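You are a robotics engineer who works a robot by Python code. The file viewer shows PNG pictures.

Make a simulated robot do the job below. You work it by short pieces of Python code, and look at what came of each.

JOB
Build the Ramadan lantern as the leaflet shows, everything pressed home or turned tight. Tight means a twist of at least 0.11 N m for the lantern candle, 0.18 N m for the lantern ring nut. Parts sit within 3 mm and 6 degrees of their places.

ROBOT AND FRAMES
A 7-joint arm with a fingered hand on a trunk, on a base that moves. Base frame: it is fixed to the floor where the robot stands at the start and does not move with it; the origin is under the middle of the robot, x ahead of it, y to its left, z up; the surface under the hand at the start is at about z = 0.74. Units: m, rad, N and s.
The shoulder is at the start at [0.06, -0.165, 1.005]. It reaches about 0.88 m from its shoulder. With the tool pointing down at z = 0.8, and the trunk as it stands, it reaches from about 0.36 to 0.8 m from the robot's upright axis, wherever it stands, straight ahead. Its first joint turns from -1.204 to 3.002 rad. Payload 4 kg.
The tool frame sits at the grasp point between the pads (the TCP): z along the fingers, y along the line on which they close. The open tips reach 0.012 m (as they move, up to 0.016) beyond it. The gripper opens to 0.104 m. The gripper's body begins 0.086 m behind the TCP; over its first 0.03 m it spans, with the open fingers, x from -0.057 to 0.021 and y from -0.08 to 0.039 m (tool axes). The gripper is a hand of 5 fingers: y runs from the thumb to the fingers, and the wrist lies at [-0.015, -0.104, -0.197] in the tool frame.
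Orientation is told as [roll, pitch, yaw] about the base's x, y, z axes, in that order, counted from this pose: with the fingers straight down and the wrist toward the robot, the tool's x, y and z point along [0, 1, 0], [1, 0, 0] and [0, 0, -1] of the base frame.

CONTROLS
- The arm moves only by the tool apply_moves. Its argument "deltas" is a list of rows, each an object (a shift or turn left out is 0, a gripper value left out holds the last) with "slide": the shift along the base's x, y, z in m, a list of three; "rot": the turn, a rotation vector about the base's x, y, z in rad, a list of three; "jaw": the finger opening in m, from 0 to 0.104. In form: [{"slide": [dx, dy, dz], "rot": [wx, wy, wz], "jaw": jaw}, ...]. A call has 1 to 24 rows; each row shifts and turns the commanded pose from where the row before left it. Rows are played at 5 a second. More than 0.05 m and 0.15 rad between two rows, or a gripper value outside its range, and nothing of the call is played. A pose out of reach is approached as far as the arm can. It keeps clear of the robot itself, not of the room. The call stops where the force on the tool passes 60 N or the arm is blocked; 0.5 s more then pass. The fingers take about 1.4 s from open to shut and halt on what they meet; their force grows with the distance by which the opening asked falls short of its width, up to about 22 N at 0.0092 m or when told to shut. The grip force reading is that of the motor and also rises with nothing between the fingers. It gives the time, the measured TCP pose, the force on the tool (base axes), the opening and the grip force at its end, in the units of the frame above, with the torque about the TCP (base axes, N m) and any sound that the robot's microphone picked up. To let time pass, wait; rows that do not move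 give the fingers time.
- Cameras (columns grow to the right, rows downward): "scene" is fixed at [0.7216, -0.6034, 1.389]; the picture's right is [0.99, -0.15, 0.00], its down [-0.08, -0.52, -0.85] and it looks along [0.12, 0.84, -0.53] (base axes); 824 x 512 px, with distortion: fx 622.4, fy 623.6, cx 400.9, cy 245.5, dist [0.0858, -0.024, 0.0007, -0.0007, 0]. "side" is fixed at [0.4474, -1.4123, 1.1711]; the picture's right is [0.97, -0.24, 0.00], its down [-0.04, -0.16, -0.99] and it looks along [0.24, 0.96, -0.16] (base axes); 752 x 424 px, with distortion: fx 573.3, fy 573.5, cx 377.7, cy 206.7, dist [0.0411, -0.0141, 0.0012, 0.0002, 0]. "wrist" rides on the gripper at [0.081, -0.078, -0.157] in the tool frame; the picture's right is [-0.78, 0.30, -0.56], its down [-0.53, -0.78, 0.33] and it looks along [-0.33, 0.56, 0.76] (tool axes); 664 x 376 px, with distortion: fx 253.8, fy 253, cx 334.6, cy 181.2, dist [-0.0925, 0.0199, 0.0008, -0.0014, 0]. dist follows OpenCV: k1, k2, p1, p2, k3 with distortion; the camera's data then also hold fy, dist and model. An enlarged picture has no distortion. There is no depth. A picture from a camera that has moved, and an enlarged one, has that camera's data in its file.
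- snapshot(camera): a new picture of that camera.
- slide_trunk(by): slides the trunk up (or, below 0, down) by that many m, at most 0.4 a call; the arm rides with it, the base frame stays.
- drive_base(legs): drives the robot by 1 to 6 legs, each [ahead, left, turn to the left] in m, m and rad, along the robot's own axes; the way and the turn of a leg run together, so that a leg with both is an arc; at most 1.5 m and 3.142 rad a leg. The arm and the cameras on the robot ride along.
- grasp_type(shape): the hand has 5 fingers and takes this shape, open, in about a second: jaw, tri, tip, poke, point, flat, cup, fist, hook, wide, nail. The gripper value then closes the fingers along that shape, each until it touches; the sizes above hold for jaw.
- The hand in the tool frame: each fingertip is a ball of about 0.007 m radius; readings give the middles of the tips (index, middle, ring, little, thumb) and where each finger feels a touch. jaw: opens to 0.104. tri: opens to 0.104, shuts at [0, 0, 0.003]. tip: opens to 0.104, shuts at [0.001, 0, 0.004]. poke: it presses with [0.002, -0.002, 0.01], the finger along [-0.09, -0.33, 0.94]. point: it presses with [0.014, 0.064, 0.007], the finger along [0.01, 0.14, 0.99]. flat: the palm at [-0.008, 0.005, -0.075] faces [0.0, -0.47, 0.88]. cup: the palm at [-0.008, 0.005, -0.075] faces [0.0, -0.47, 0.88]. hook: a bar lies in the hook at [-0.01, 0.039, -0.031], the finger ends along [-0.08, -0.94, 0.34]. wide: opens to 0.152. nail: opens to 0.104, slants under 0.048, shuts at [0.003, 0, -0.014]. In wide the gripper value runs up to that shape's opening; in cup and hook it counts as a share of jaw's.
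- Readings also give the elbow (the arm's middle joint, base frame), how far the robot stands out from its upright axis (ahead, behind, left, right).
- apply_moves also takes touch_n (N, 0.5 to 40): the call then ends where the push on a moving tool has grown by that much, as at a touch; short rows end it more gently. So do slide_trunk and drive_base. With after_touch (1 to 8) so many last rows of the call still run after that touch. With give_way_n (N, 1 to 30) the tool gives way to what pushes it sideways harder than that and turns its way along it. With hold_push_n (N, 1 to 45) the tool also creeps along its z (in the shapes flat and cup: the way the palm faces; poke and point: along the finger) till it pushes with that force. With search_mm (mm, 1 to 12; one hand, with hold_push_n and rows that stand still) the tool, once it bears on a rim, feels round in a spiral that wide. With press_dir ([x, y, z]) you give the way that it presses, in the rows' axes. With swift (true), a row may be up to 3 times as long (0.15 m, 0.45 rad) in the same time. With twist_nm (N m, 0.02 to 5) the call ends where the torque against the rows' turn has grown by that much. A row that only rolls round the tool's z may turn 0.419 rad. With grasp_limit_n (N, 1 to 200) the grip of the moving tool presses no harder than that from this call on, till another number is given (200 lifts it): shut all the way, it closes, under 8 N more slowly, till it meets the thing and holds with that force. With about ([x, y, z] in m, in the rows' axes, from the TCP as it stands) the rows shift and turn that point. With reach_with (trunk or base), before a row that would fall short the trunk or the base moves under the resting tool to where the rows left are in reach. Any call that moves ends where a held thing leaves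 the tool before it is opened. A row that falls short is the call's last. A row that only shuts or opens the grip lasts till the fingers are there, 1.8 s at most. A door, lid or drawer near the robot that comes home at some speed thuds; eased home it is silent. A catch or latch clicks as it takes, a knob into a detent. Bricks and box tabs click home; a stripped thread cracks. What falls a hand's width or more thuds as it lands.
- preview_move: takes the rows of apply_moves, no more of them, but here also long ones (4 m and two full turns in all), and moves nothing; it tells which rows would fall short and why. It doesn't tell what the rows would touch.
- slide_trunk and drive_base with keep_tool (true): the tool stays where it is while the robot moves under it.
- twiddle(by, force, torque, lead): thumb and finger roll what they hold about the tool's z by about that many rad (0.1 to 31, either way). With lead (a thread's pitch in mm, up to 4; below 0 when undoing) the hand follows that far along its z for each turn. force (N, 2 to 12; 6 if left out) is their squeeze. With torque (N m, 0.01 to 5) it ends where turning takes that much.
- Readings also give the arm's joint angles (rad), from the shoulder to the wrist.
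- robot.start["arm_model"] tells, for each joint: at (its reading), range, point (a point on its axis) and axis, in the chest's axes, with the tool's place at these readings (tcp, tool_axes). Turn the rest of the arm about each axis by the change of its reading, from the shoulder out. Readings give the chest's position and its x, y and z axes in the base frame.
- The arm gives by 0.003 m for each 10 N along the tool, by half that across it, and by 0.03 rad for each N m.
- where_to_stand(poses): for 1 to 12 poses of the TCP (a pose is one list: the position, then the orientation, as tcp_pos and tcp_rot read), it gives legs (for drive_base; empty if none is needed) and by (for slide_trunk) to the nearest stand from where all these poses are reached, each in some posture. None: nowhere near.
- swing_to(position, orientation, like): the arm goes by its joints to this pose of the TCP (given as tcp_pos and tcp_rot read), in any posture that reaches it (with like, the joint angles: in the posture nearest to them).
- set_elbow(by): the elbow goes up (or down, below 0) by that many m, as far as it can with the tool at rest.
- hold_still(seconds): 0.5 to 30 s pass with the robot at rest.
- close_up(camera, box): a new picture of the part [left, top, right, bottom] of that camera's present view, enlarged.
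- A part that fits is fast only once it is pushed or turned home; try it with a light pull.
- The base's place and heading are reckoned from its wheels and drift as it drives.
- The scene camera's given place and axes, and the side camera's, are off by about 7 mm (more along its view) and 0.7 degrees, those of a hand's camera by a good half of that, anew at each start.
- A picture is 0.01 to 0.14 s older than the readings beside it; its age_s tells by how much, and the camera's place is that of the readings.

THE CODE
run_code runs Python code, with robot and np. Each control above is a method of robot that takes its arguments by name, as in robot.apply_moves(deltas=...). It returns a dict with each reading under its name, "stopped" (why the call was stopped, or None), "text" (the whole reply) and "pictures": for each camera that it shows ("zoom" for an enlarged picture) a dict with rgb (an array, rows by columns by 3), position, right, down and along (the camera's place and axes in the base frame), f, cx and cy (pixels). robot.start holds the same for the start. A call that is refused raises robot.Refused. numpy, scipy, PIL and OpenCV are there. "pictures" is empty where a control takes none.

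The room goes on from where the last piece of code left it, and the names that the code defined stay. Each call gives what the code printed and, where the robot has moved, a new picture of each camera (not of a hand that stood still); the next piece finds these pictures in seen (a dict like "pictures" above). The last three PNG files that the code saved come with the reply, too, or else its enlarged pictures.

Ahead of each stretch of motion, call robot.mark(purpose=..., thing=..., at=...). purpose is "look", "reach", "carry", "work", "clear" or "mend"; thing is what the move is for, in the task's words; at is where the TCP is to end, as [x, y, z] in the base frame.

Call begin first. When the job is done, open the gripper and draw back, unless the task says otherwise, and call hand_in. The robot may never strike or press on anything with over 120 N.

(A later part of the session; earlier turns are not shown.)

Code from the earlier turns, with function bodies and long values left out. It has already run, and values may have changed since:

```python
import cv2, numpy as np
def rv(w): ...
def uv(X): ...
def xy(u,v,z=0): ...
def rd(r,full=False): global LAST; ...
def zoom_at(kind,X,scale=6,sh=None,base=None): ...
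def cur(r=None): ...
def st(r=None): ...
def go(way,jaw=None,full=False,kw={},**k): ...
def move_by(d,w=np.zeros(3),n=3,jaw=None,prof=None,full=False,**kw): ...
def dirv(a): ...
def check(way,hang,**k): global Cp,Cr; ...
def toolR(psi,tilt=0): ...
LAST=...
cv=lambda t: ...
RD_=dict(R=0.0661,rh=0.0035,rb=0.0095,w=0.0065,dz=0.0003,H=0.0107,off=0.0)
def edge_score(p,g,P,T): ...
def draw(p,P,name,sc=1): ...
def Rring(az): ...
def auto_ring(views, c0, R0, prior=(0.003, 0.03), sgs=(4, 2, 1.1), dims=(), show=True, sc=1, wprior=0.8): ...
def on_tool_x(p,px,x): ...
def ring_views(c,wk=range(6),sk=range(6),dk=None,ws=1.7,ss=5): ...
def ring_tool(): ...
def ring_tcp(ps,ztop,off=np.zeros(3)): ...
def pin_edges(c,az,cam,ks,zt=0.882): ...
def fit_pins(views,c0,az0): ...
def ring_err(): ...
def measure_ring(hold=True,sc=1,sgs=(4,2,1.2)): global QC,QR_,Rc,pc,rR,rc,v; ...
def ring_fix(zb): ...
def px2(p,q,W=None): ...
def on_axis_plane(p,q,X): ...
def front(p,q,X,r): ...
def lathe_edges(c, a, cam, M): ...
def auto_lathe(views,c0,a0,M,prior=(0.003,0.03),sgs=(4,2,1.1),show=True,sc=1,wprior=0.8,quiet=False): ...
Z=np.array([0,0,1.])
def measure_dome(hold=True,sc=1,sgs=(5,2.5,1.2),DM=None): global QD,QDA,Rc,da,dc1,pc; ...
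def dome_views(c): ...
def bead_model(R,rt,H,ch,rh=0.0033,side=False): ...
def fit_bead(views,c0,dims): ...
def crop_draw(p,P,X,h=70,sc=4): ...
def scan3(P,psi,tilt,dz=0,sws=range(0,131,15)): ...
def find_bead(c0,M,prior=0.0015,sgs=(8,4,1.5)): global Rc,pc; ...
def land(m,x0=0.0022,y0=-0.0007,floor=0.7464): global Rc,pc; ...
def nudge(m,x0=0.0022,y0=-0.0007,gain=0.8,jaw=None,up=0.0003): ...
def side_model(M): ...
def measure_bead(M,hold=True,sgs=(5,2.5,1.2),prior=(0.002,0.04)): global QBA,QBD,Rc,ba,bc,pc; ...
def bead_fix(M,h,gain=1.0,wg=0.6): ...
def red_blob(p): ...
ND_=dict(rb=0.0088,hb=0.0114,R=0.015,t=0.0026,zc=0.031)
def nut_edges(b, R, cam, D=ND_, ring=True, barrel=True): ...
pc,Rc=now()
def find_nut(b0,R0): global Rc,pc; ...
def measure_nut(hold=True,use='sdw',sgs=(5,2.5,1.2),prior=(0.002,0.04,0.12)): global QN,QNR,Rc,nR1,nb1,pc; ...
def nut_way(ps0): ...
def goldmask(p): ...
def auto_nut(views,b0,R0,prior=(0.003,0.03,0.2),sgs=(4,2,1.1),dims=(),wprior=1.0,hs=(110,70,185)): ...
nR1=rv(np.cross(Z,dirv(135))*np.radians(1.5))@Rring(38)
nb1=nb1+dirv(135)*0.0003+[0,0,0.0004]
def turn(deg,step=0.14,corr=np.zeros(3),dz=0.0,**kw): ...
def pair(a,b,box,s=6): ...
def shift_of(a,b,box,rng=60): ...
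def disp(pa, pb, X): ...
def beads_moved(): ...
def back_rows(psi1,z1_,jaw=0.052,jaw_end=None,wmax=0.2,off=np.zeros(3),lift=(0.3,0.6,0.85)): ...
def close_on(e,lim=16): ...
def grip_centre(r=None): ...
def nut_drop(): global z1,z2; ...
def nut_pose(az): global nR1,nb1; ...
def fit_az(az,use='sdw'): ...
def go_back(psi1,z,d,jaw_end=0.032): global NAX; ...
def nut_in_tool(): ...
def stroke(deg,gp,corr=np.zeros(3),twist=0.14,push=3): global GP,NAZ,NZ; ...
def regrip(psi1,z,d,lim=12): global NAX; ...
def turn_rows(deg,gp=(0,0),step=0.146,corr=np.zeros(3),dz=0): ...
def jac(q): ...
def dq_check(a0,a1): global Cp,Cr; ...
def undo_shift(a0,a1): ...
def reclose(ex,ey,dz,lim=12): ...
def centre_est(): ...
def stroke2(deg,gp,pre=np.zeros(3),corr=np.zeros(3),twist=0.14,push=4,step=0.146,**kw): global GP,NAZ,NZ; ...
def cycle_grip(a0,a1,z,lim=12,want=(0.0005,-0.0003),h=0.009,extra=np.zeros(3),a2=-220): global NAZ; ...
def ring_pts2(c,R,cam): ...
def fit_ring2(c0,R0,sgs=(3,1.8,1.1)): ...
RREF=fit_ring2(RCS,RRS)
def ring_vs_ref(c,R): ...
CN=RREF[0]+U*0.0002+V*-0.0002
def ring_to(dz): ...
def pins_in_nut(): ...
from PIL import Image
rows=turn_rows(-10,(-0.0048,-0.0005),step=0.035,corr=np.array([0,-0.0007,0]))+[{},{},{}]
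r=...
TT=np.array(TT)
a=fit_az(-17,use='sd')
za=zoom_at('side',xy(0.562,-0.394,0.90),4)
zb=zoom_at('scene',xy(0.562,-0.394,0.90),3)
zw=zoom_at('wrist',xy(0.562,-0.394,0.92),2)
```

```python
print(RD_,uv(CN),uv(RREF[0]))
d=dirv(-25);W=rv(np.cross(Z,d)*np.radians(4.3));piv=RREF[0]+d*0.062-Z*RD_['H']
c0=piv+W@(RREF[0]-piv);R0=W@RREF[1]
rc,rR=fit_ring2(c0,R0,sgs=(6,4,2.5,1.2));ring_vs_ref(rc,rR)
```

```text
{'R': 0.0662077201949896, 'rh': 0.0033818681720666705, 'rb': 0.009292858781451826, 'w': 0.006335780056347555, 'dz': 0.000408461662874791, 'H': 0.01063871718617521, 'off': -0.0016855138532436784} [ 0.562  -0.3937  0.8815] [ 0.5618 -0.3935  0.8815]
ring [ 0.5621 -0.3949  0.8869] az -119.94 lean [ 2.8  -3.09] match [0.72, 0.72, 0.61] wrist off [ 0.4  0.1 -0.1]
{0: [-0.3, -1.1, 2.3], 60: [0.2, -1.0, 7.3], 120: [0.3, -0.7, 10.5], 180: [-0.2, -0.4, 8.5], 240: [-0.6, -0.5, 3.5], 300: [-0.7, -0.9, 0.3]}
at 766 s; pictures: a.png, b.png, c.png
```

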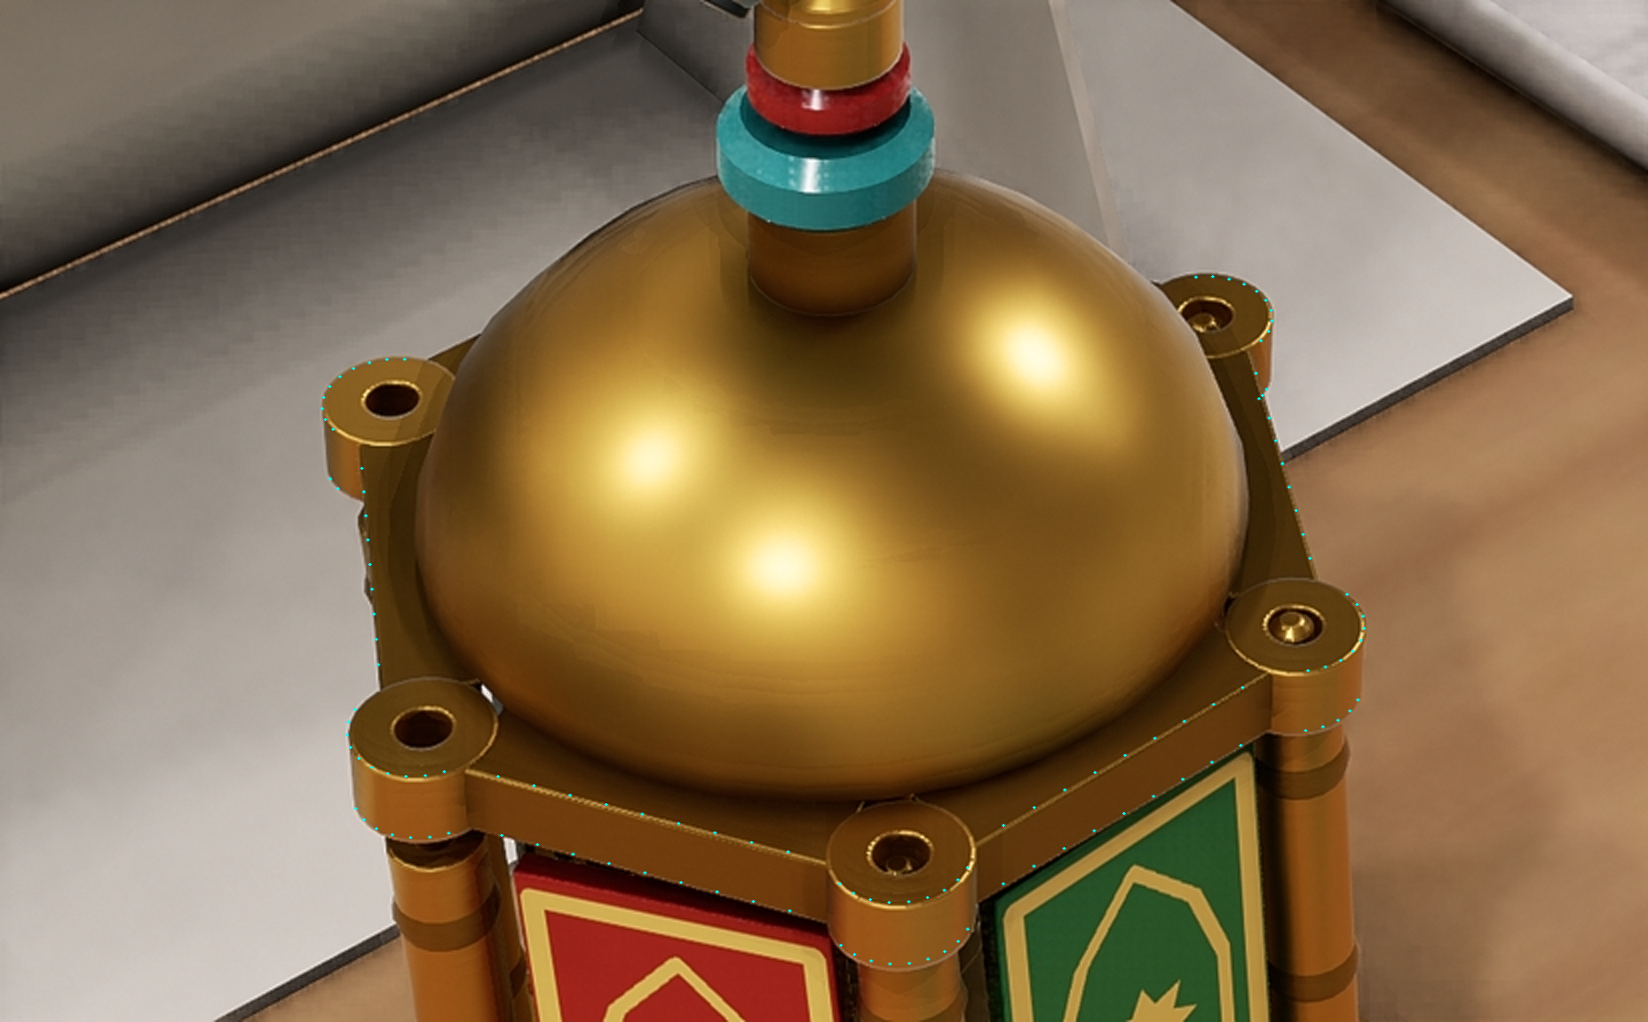

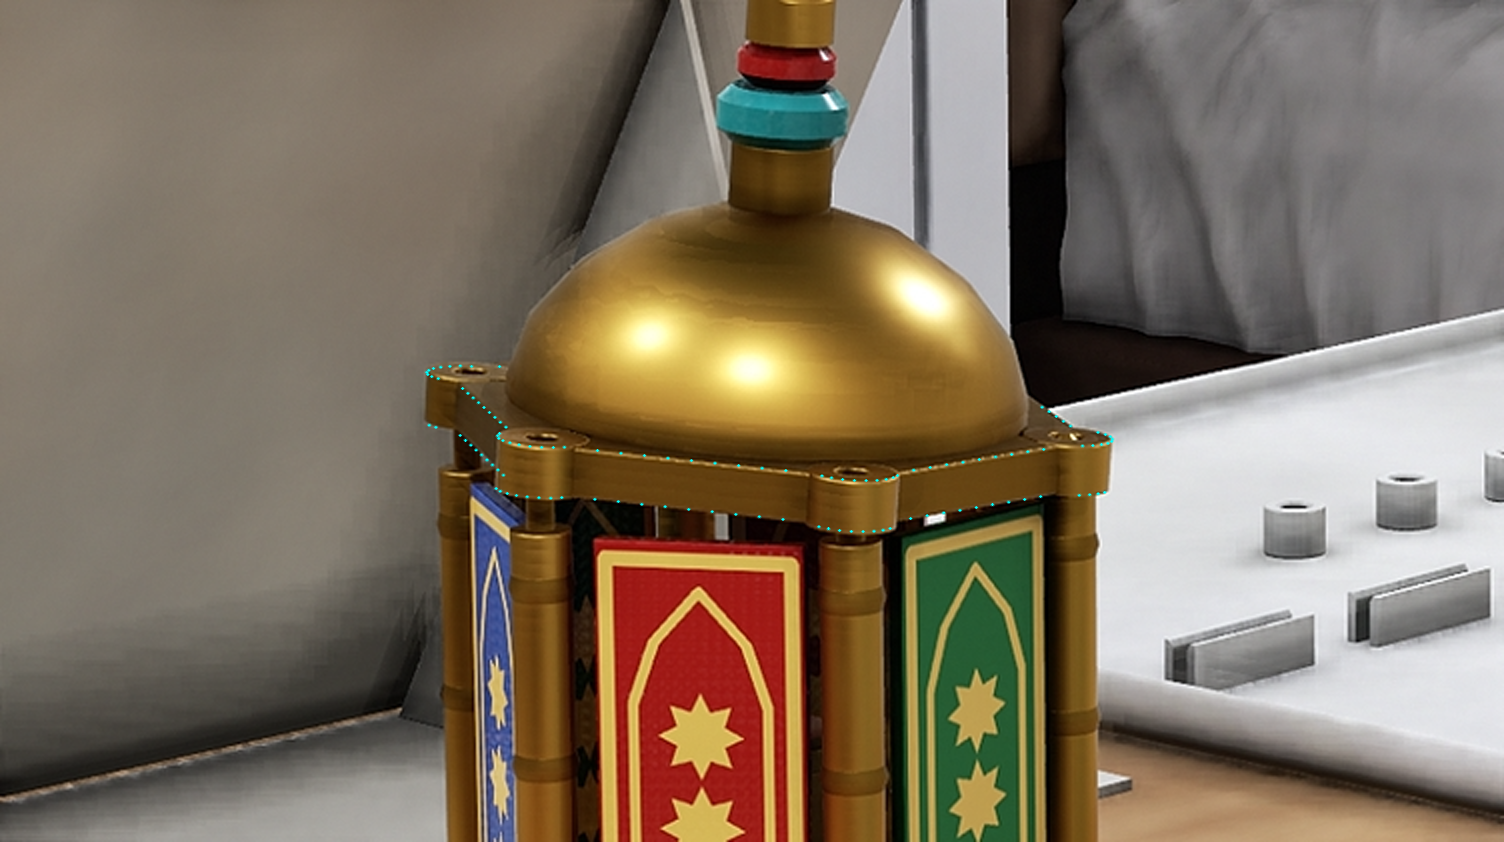

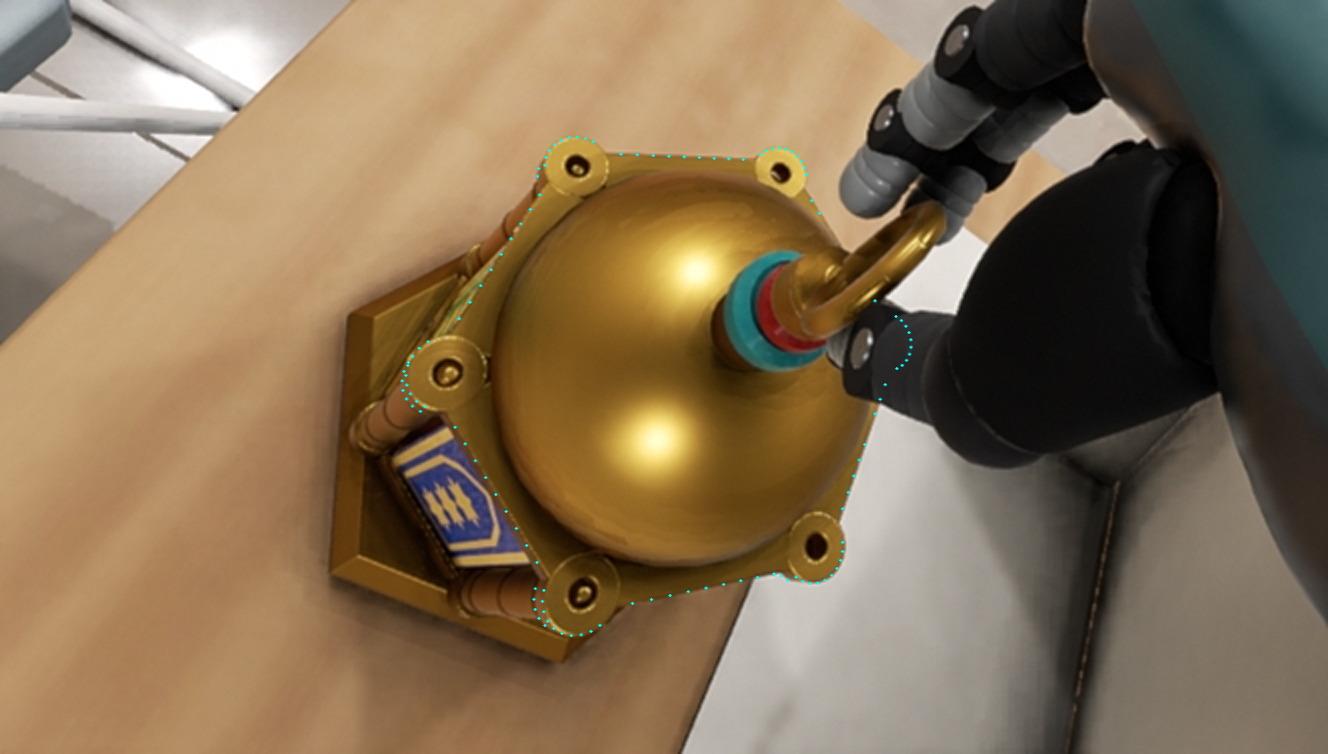

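```python
p,R=cur()
Xn=rc+rR[:,2]*(0.9917-0.8815)
Xr=RREF[0]+RREF[1]@(rR.T@(Xn-rc))
d=Xr-Xn;print(uv(d)*1e3,'in tool',R.T@d*1e3)
d=d+np.array([0,0,0.001])-R[:,0]*0.001
robot.mark(purpose='mend',thing='lantern top ring',at=(p+d).tolist())
r=move_by(d,n=8,full=True);st()
rc,rR=fit_ring2(CN,RREF[1],sgs=(6,4,2.5,1.2));ring_vs_ref(rc,rR)
```

```text
[-5.4921  8.1531 -5.0819] in tool [-8.2597  5.0377  5.3723]
time: 768.0
tcp_pos: [0.6809, -0.0083, 0.9916]
tcp_rot: [0.0, -0.056, -2.525]
contact_force: [-1.1, 0.3, -0.3]
torque: [0.0, 0.01, 0.0]
finger_gap: 0.0173
finger_force: 0.0
shape: tri
fingertips: [[0.0082, 0.0162, 0.0042], [-0.0093, 0.016, 0.0041], [-0.0251, -0.007, -0.0562], [-0.036, -0.0081, -0.0626], [-0.0008, -0.0163, 0.0028]]
joint angles: [0.892, 1.66, -1.408, 1.34, 1.121, -1.447, 2.192]
elbow: [0.5324, 0.2387, 1.3298]
joints allow a turn about the tool's z of: [1.047, -1.396]
trunk travel left (down, up): [-0.817, 0.093]
robot x, y, heading: [0.5623, 0.7448, -0.174]
stands out: [0.365, 0.24, 0.24, 0.764]
chest position: [0.5645, 0.7388, 1.3225]
chest axes: [[0.9851, -0.1722, -0.0008], [0.1722, 0.9851, 0.0048], [-0.0001, -0.0049, 1.0]]
stopped in row 8: the held thing left the tool; the commanded pose is now the measured one
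   psi -178.9 sw 64 q [ 0.892  1.66  -1.408  1.34   1.121 -1.447  2.192] elbow [ 0.5745 -0.1018  1.3298] chest z 1.3225 leaflet hand 0.128
ring [ 0.5619 -0.3944  0.8829] az -120.00 lean [0.08 0.2 ] match [0.73, 0.72, 0.6] wrist off [ 0.6 -0.  -0.4]
{0: [0.0, -1.3, 1.5], 60: [0.5, -1.1, 1.7], 120: [0.5, -0.5, 1.7], 180: [0.0, -0.2, 1.4], 240: [-0.5, -0.5, 1.2], 300: [-0.5, -1.1, 1.2]}
at 768 s; pictures: scene, wrist, side, a.png, b.png, c.png
```

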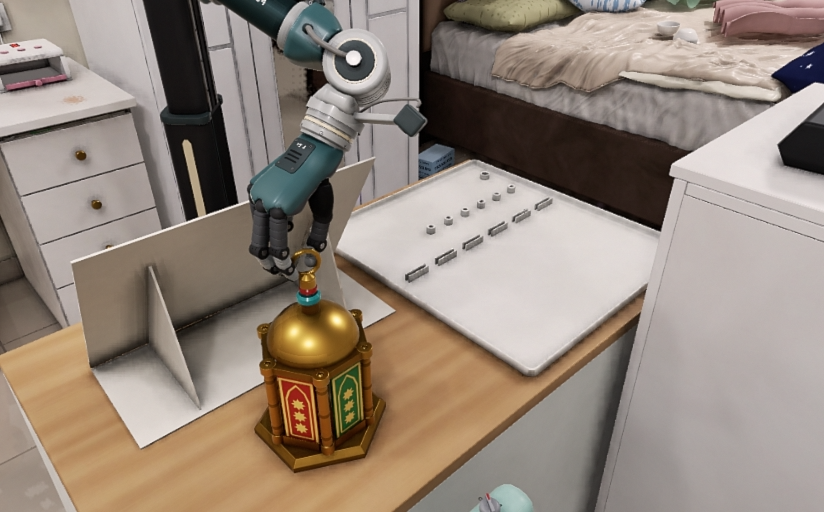

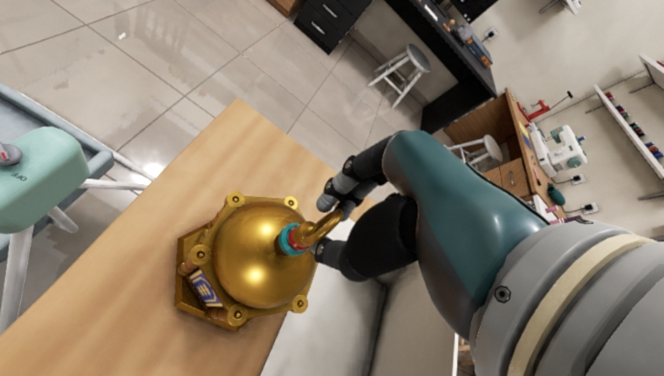

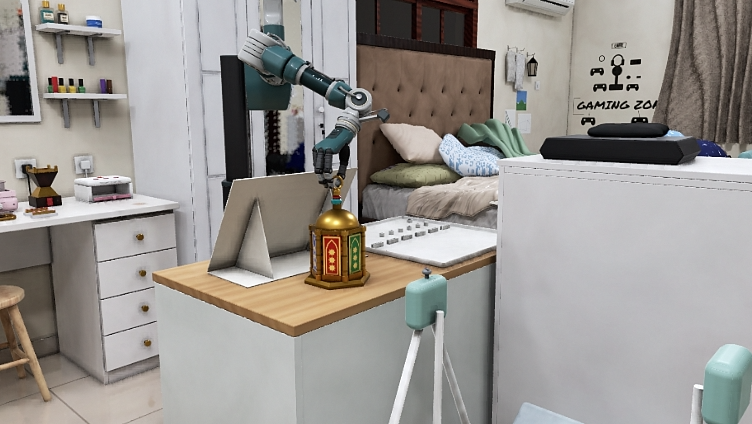

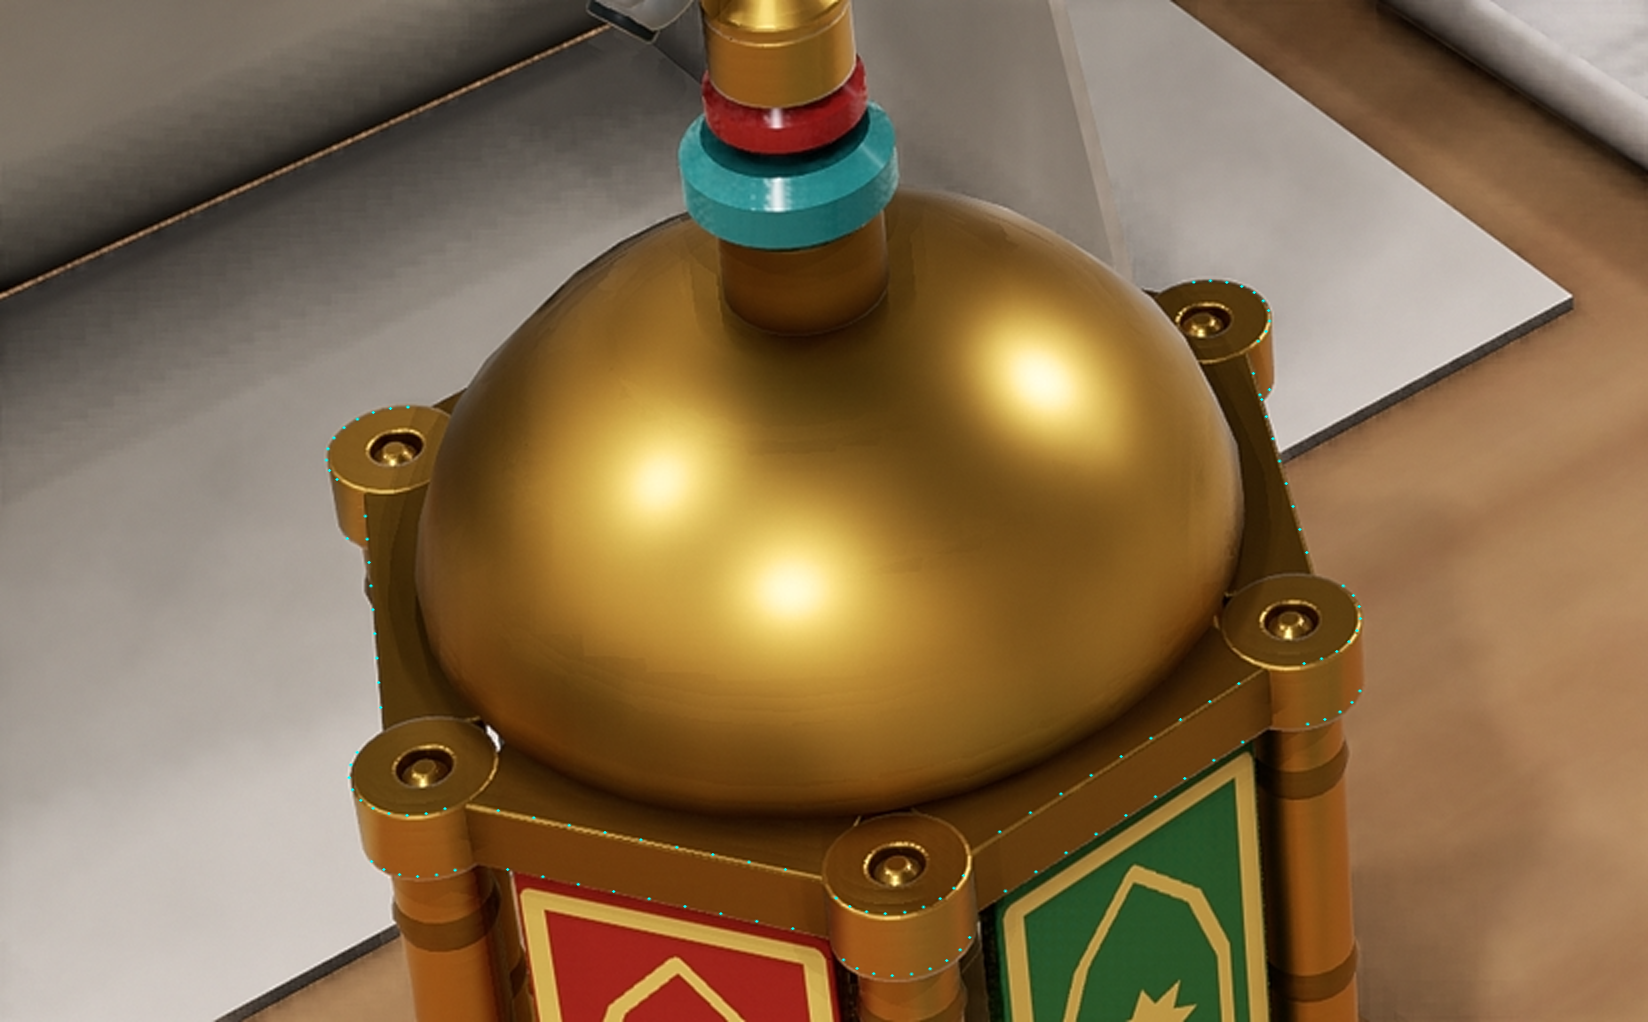

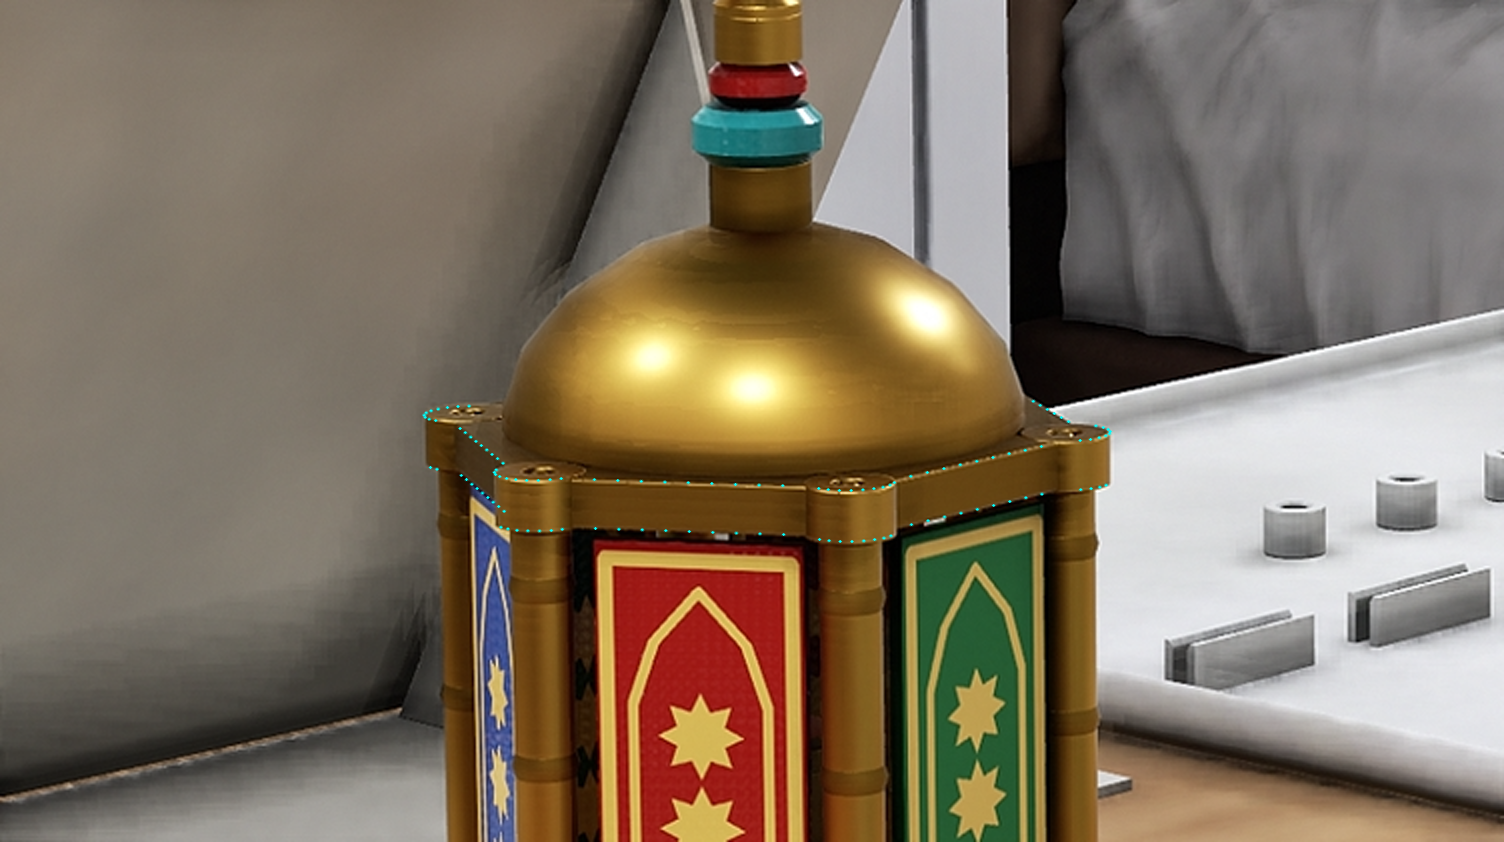

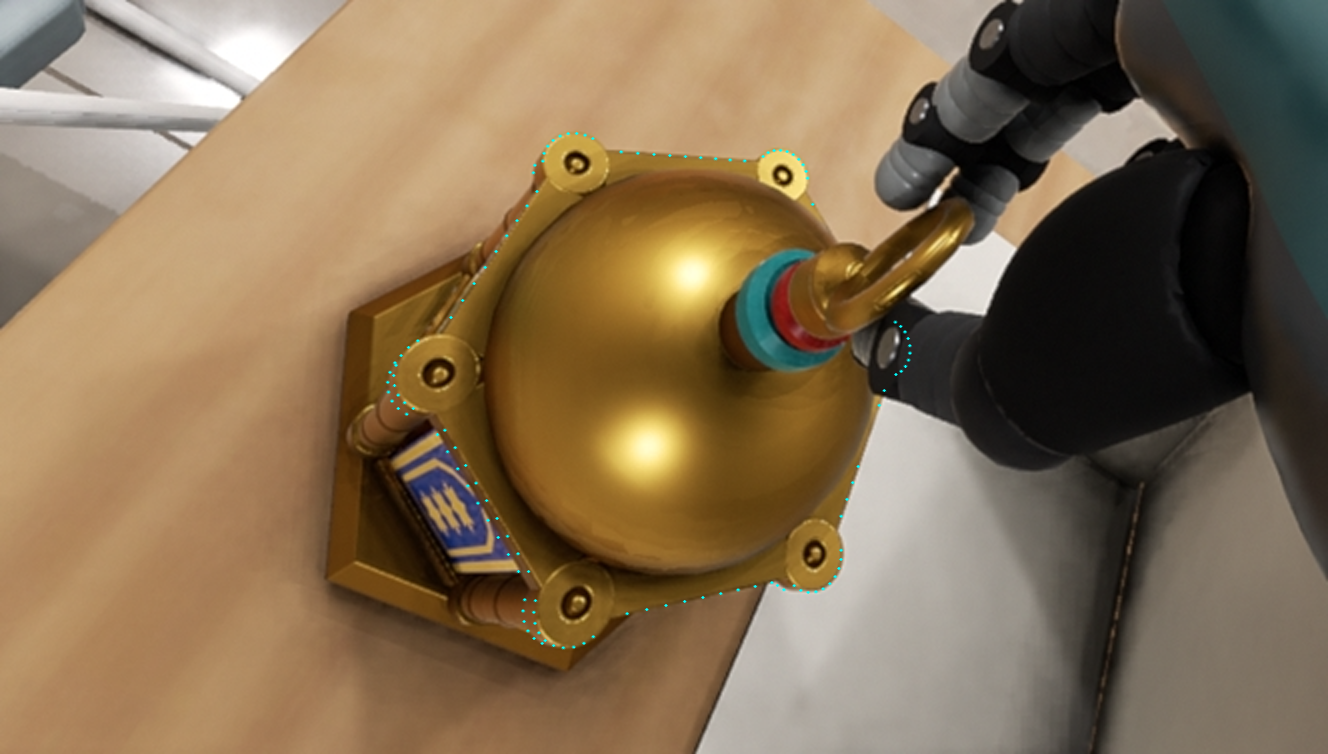

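```python
print(ND_)
a=fit_az(-17);print('nut az',a);NAZ=a
c=centre_est();q=pins_in_nut()
print(dq_check(-179,-105))
```

```text
{'rb': 0.009204551665885886, 'hb': 0.01173917567138938, 'R': 0.015966424664590587, 't': 0.002887809753786152, 'zc': 0.03115140984362661}
nut underside [ 0.5616 -0.3948  0.9615] az -20.5 lean uv [ 0.  -0.1] match [0.67, 0.73, 0.64] wrist off [ 0.7  0.6 -0.1]
   in tool [ 0.0059 -0.0063  0.029 ] axis [ 0.0018  0.0542 -0.9985] yaw -68.3 | underside - rod tip mm [-0.6 -1.  -7. ]
nut az -20.462951535898938
nut axis in tool mm [ 5.6 -6.5 20.1]
index, middle, thumb in the ring frame [[-19.2, -10.8, -5.0], [-25.5, 5.6, -4.9], [7.7, 9.6, -5.4]]
max dq 0.06 margin 0.56 [ 0.76  1.95 -1.6   1.57  0.86 -0.37  1.48]
0.05682515645633668
at 768 s; pictures: a.png
```

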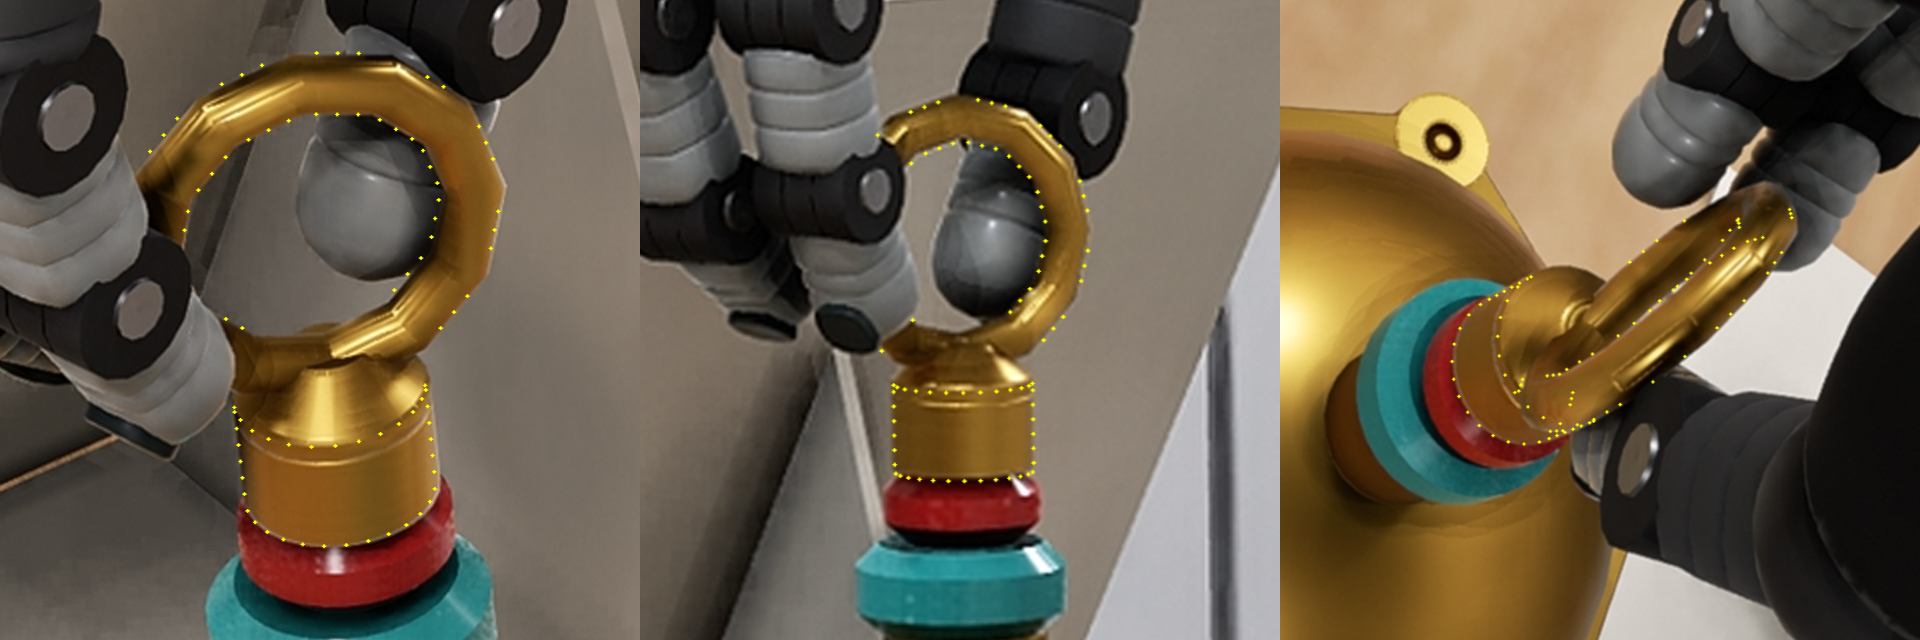

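```python
NC=xy(0.5617,-0.3946,0.9617+ND_['zc'])
ps=-114.0;Rt=toolR(ps);pt=NC-Rt@np.array([-0.0135,0.0,0.0018])
print(uv(pt))
robot.mark(purpose='reach',thing='lantern ring nut',at=pt.tolist())
r=rd(robot.grasp_type(shape='jaw'));print(r['fingertips'])
way=[(pt,ps)]
check(way,0)
r=go(way,jaw=0.036,vmax=0.02,wmax=0.14)
print(r['fingertips'])
a=fit_az(NAZ);print('nut az',a)
c=centre_est()
def tips_in_nut():
    f=np.array(LAST['fingertips']);c=nb1+WOFF+nR1[:,2]*ND_['zc']
    q=((pc+f@Rc.T)-c)@nR1*1e3;print('tips in the ring frame',q.round(1).tolist());return q
q=tips_in_nut()
```

```text
[ 0.5741 -0.4     0.9946]
t 768.9 uvz [ 0.5587 -0.3897  0.9914] rpy [0.0, -0.056, -2.525] F [0.3, -0.5, 0.4] T [-0.03, 0.02, -0.01] gap 0.0975 0.1 stop: None
[[0.006, 0.0545, 0.0037], [-0.0107, 0.0575, 0.0056], [-0.0285, 0.0529, 0.0015], [-0.0443, 0.046, -0.0144], [-0.0005, -0.059, 0.002]]
rows 11 min clear 0.092 at row 6 min margin 0.59 err 0.0000 max dq 0.10 end sw 50 [ 0.81  1.91 -1.55  1.59  0.86 -0.58  1.57]
t 772.1 uvz [ 0.5736 -0.4007  0.9941] rpy [0.004, -0.048, -1.389] F [-0.1, 0.2, 0.6] T [-0.01, 0.01, 0.04] gap 0.0364 0.1 stop: None
   psi -113.8 sw 49 q [ 0.778  1.922 -1.534  1.595  0.873 -0.567  1.576] elbow [ 0.5373 -0.045   1.3944] chest z 1.3225 leaflet hand 0.112
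   miss mm [-0.5 -0.7 -0.5]
[[0.006, 0.0246, 0.0041], [-0.011, 0.0252, 0.0035], [-0.0268, 0.0257, -0.0005], [-0.0434, 0.0286, -0.0121], [-0.0002, -0.0265, 0.0037]]
nut underside [ 0.5614 -0.3947  0.9616] az -21.1 lean uv [-0.1  0.2] match [0.68, 0.67, 0.66] wrist off [ 0.1 -0.3 -0. ]
   in tool [-0.0124 -0.0024  0.0331] axis [-0.0004  0.0453 -0.999 ] yaw -2.8 | underside - rod tip mm [-0.8 -1.  -6.8]
nut az -21.112046808278162
nut axis in tool mm [-11.9  -1.7  24.2]
tips in the ring frame [[16.9, -26.3, -0.9], [-0.1, -26.0, -0.2], [-15.9, -25.5, 3.8], [-32.6, -27.1, 15.5], [13.2, 25.0, -2.8]]
at 772 s; pictures: scene, wrist, side, a.png
```

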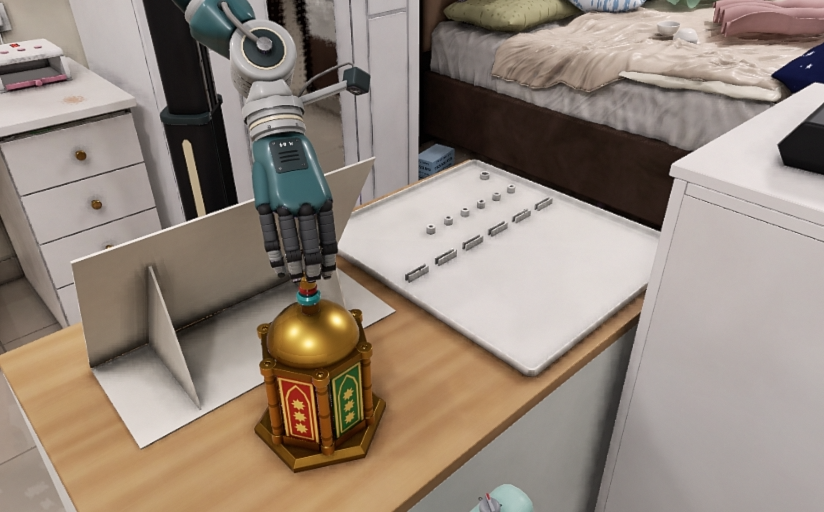

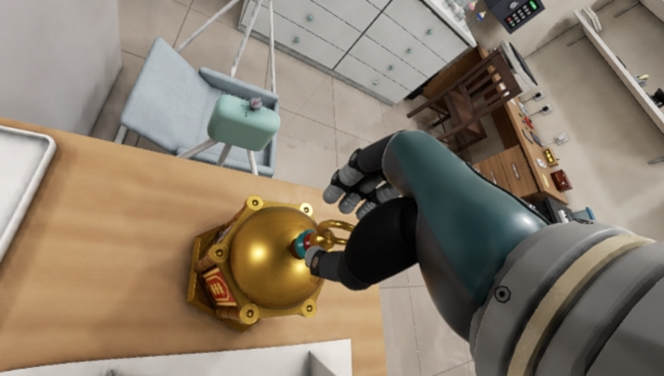

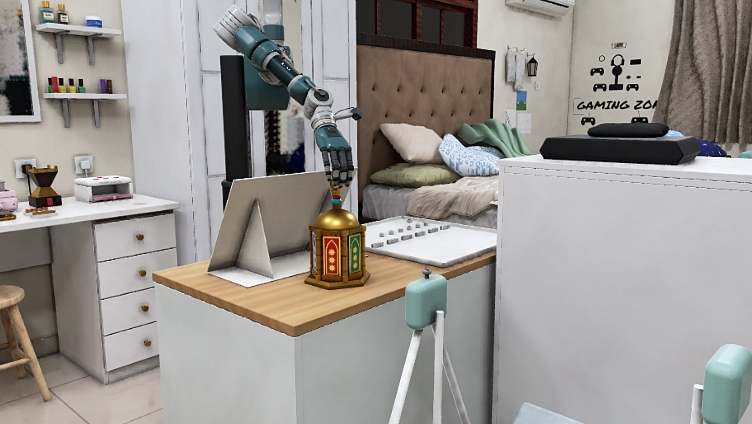

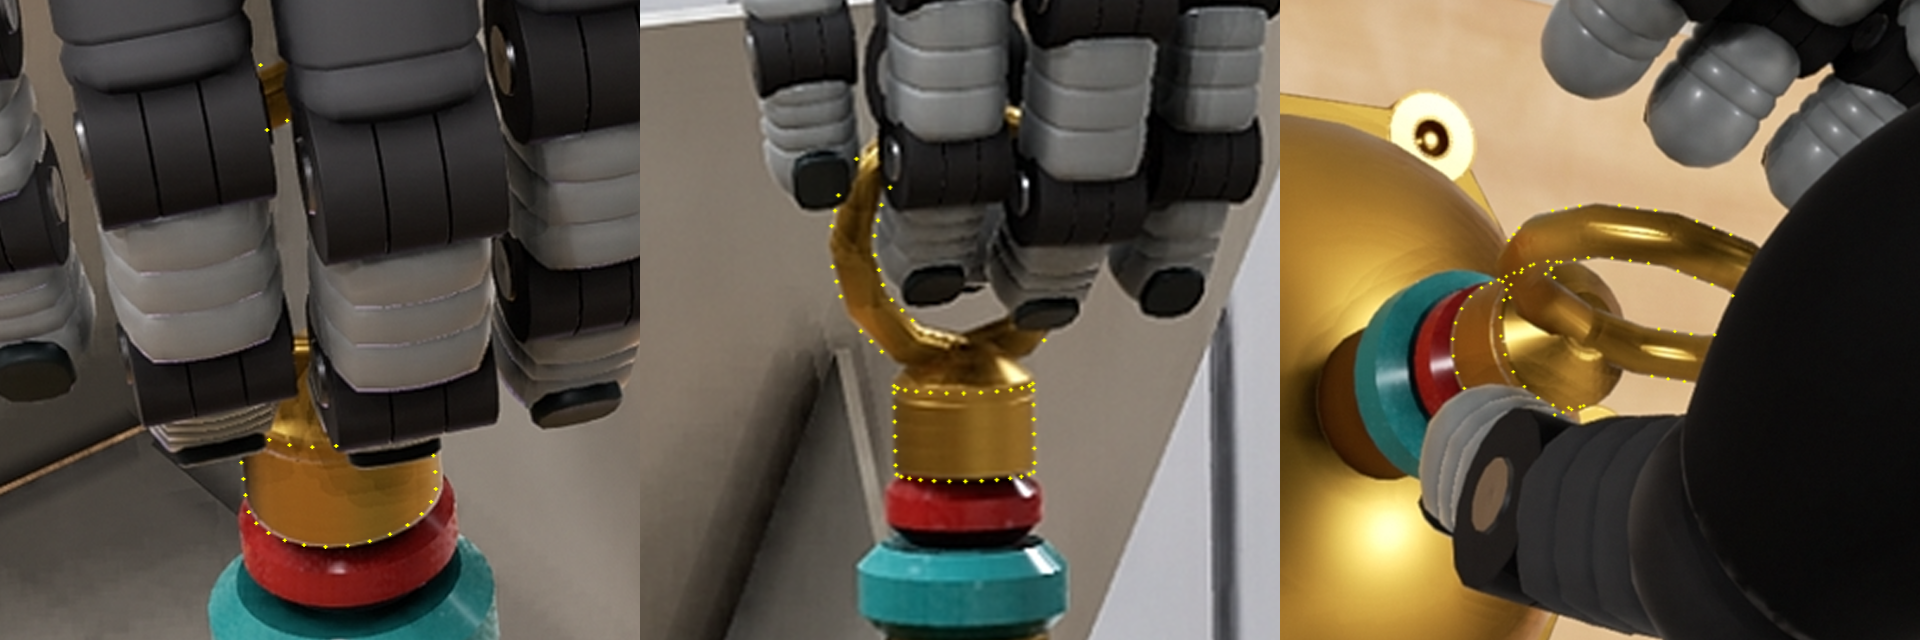

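```python
p,R=cur()
d=R@np.array([0.0014,-0.0006,0])
robot.mark(purpose='reach',thing='lantern ring nut',at=(p+d).tolist())
rows=[{'slide':(d*0.5).tolist(),'jaw':0.026},{'slide':(d*0.5).tolist(),'jaw':0.017},{'jaw':0.0085},{}]
r=rd(robot.apply_moves(deltas=rows),True)
a=fit_az(a);print('nut az',a)
c=centre_est();q=tips_in_nut()
```

```text
time: 774.7
tcp_pos: [0.6994, -0.0083, 0.9945]
tcp_rot: [0.004, -0.047, -1.389]
contact_force: [-0.7, 0.4, 0.7]
mean force: [-0.14, 0.93, 0.24]
torque: [-0.02, -0.01, 0.05]
finger_gap: 0.0084
finger_force: 3.0
shape: jaw
fingertips: [[0.0065, 0.0083, 0.0026], [-0.0112, 0.0081, 0.0039], [-0.0278, 0.01, 0.0013], [-0.0421, 0.0066, -0.0117], [-0.0003, -0.0098, 0.0019]]
touch: [-, -, [-0.0287, 0.0043, 0.0002], -, [0.0013, -0.004, 0.0017]]
joint angles: [0.778, 1.918, -1.531, 1.595, 0.873, -0.569, 1.574]
elbow: [0.4722, 0.2644, 1.3894]
joints allow a turn about the tool's z of: [2.269, -0.349]
trunk travel left (down, up): [-0.817, 0.093]
robot x, y, heading: [0.5623, 0.7448, -0.174]
stands out: [0.298, 0.24, 0.24, 0.771]
chest position: [0.5639, 0.7392, 1.3226]
chest axes: [[0.9851, -0.1722, -0.0003], [0.1722, 0.9851, 0.0046], [-0.0005, -0.0046, 1.0]]
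nut underside [ 0.5612 -0.3949  0.9614] az -20.4 lean uv [ 0.  -0.2] match [0.64, 0.69, 0.73] wrist off [-0.  -0.4  0. ]
   in tool [-0.0146 -0.0017  0.0343] axis [ 0.003   0.0521 -0.9986] yaw -3.4 | underside - rod tip mm [-1.1 -1.1 -7.1]
nut az -20.410715781376606
nut axis in tool mm [-14.1  -0.9  25.3]
tips in the ring frame [[20.3, -9.2, 1.1], [2.7, -8.0, -0.3], [-14.0, -8.8, 2.4], [-28.1, -3.9, 15.1], [14.6, 9.3, 0.8]]
at 775 s; pictures: scene, wrist, side, a.png
```

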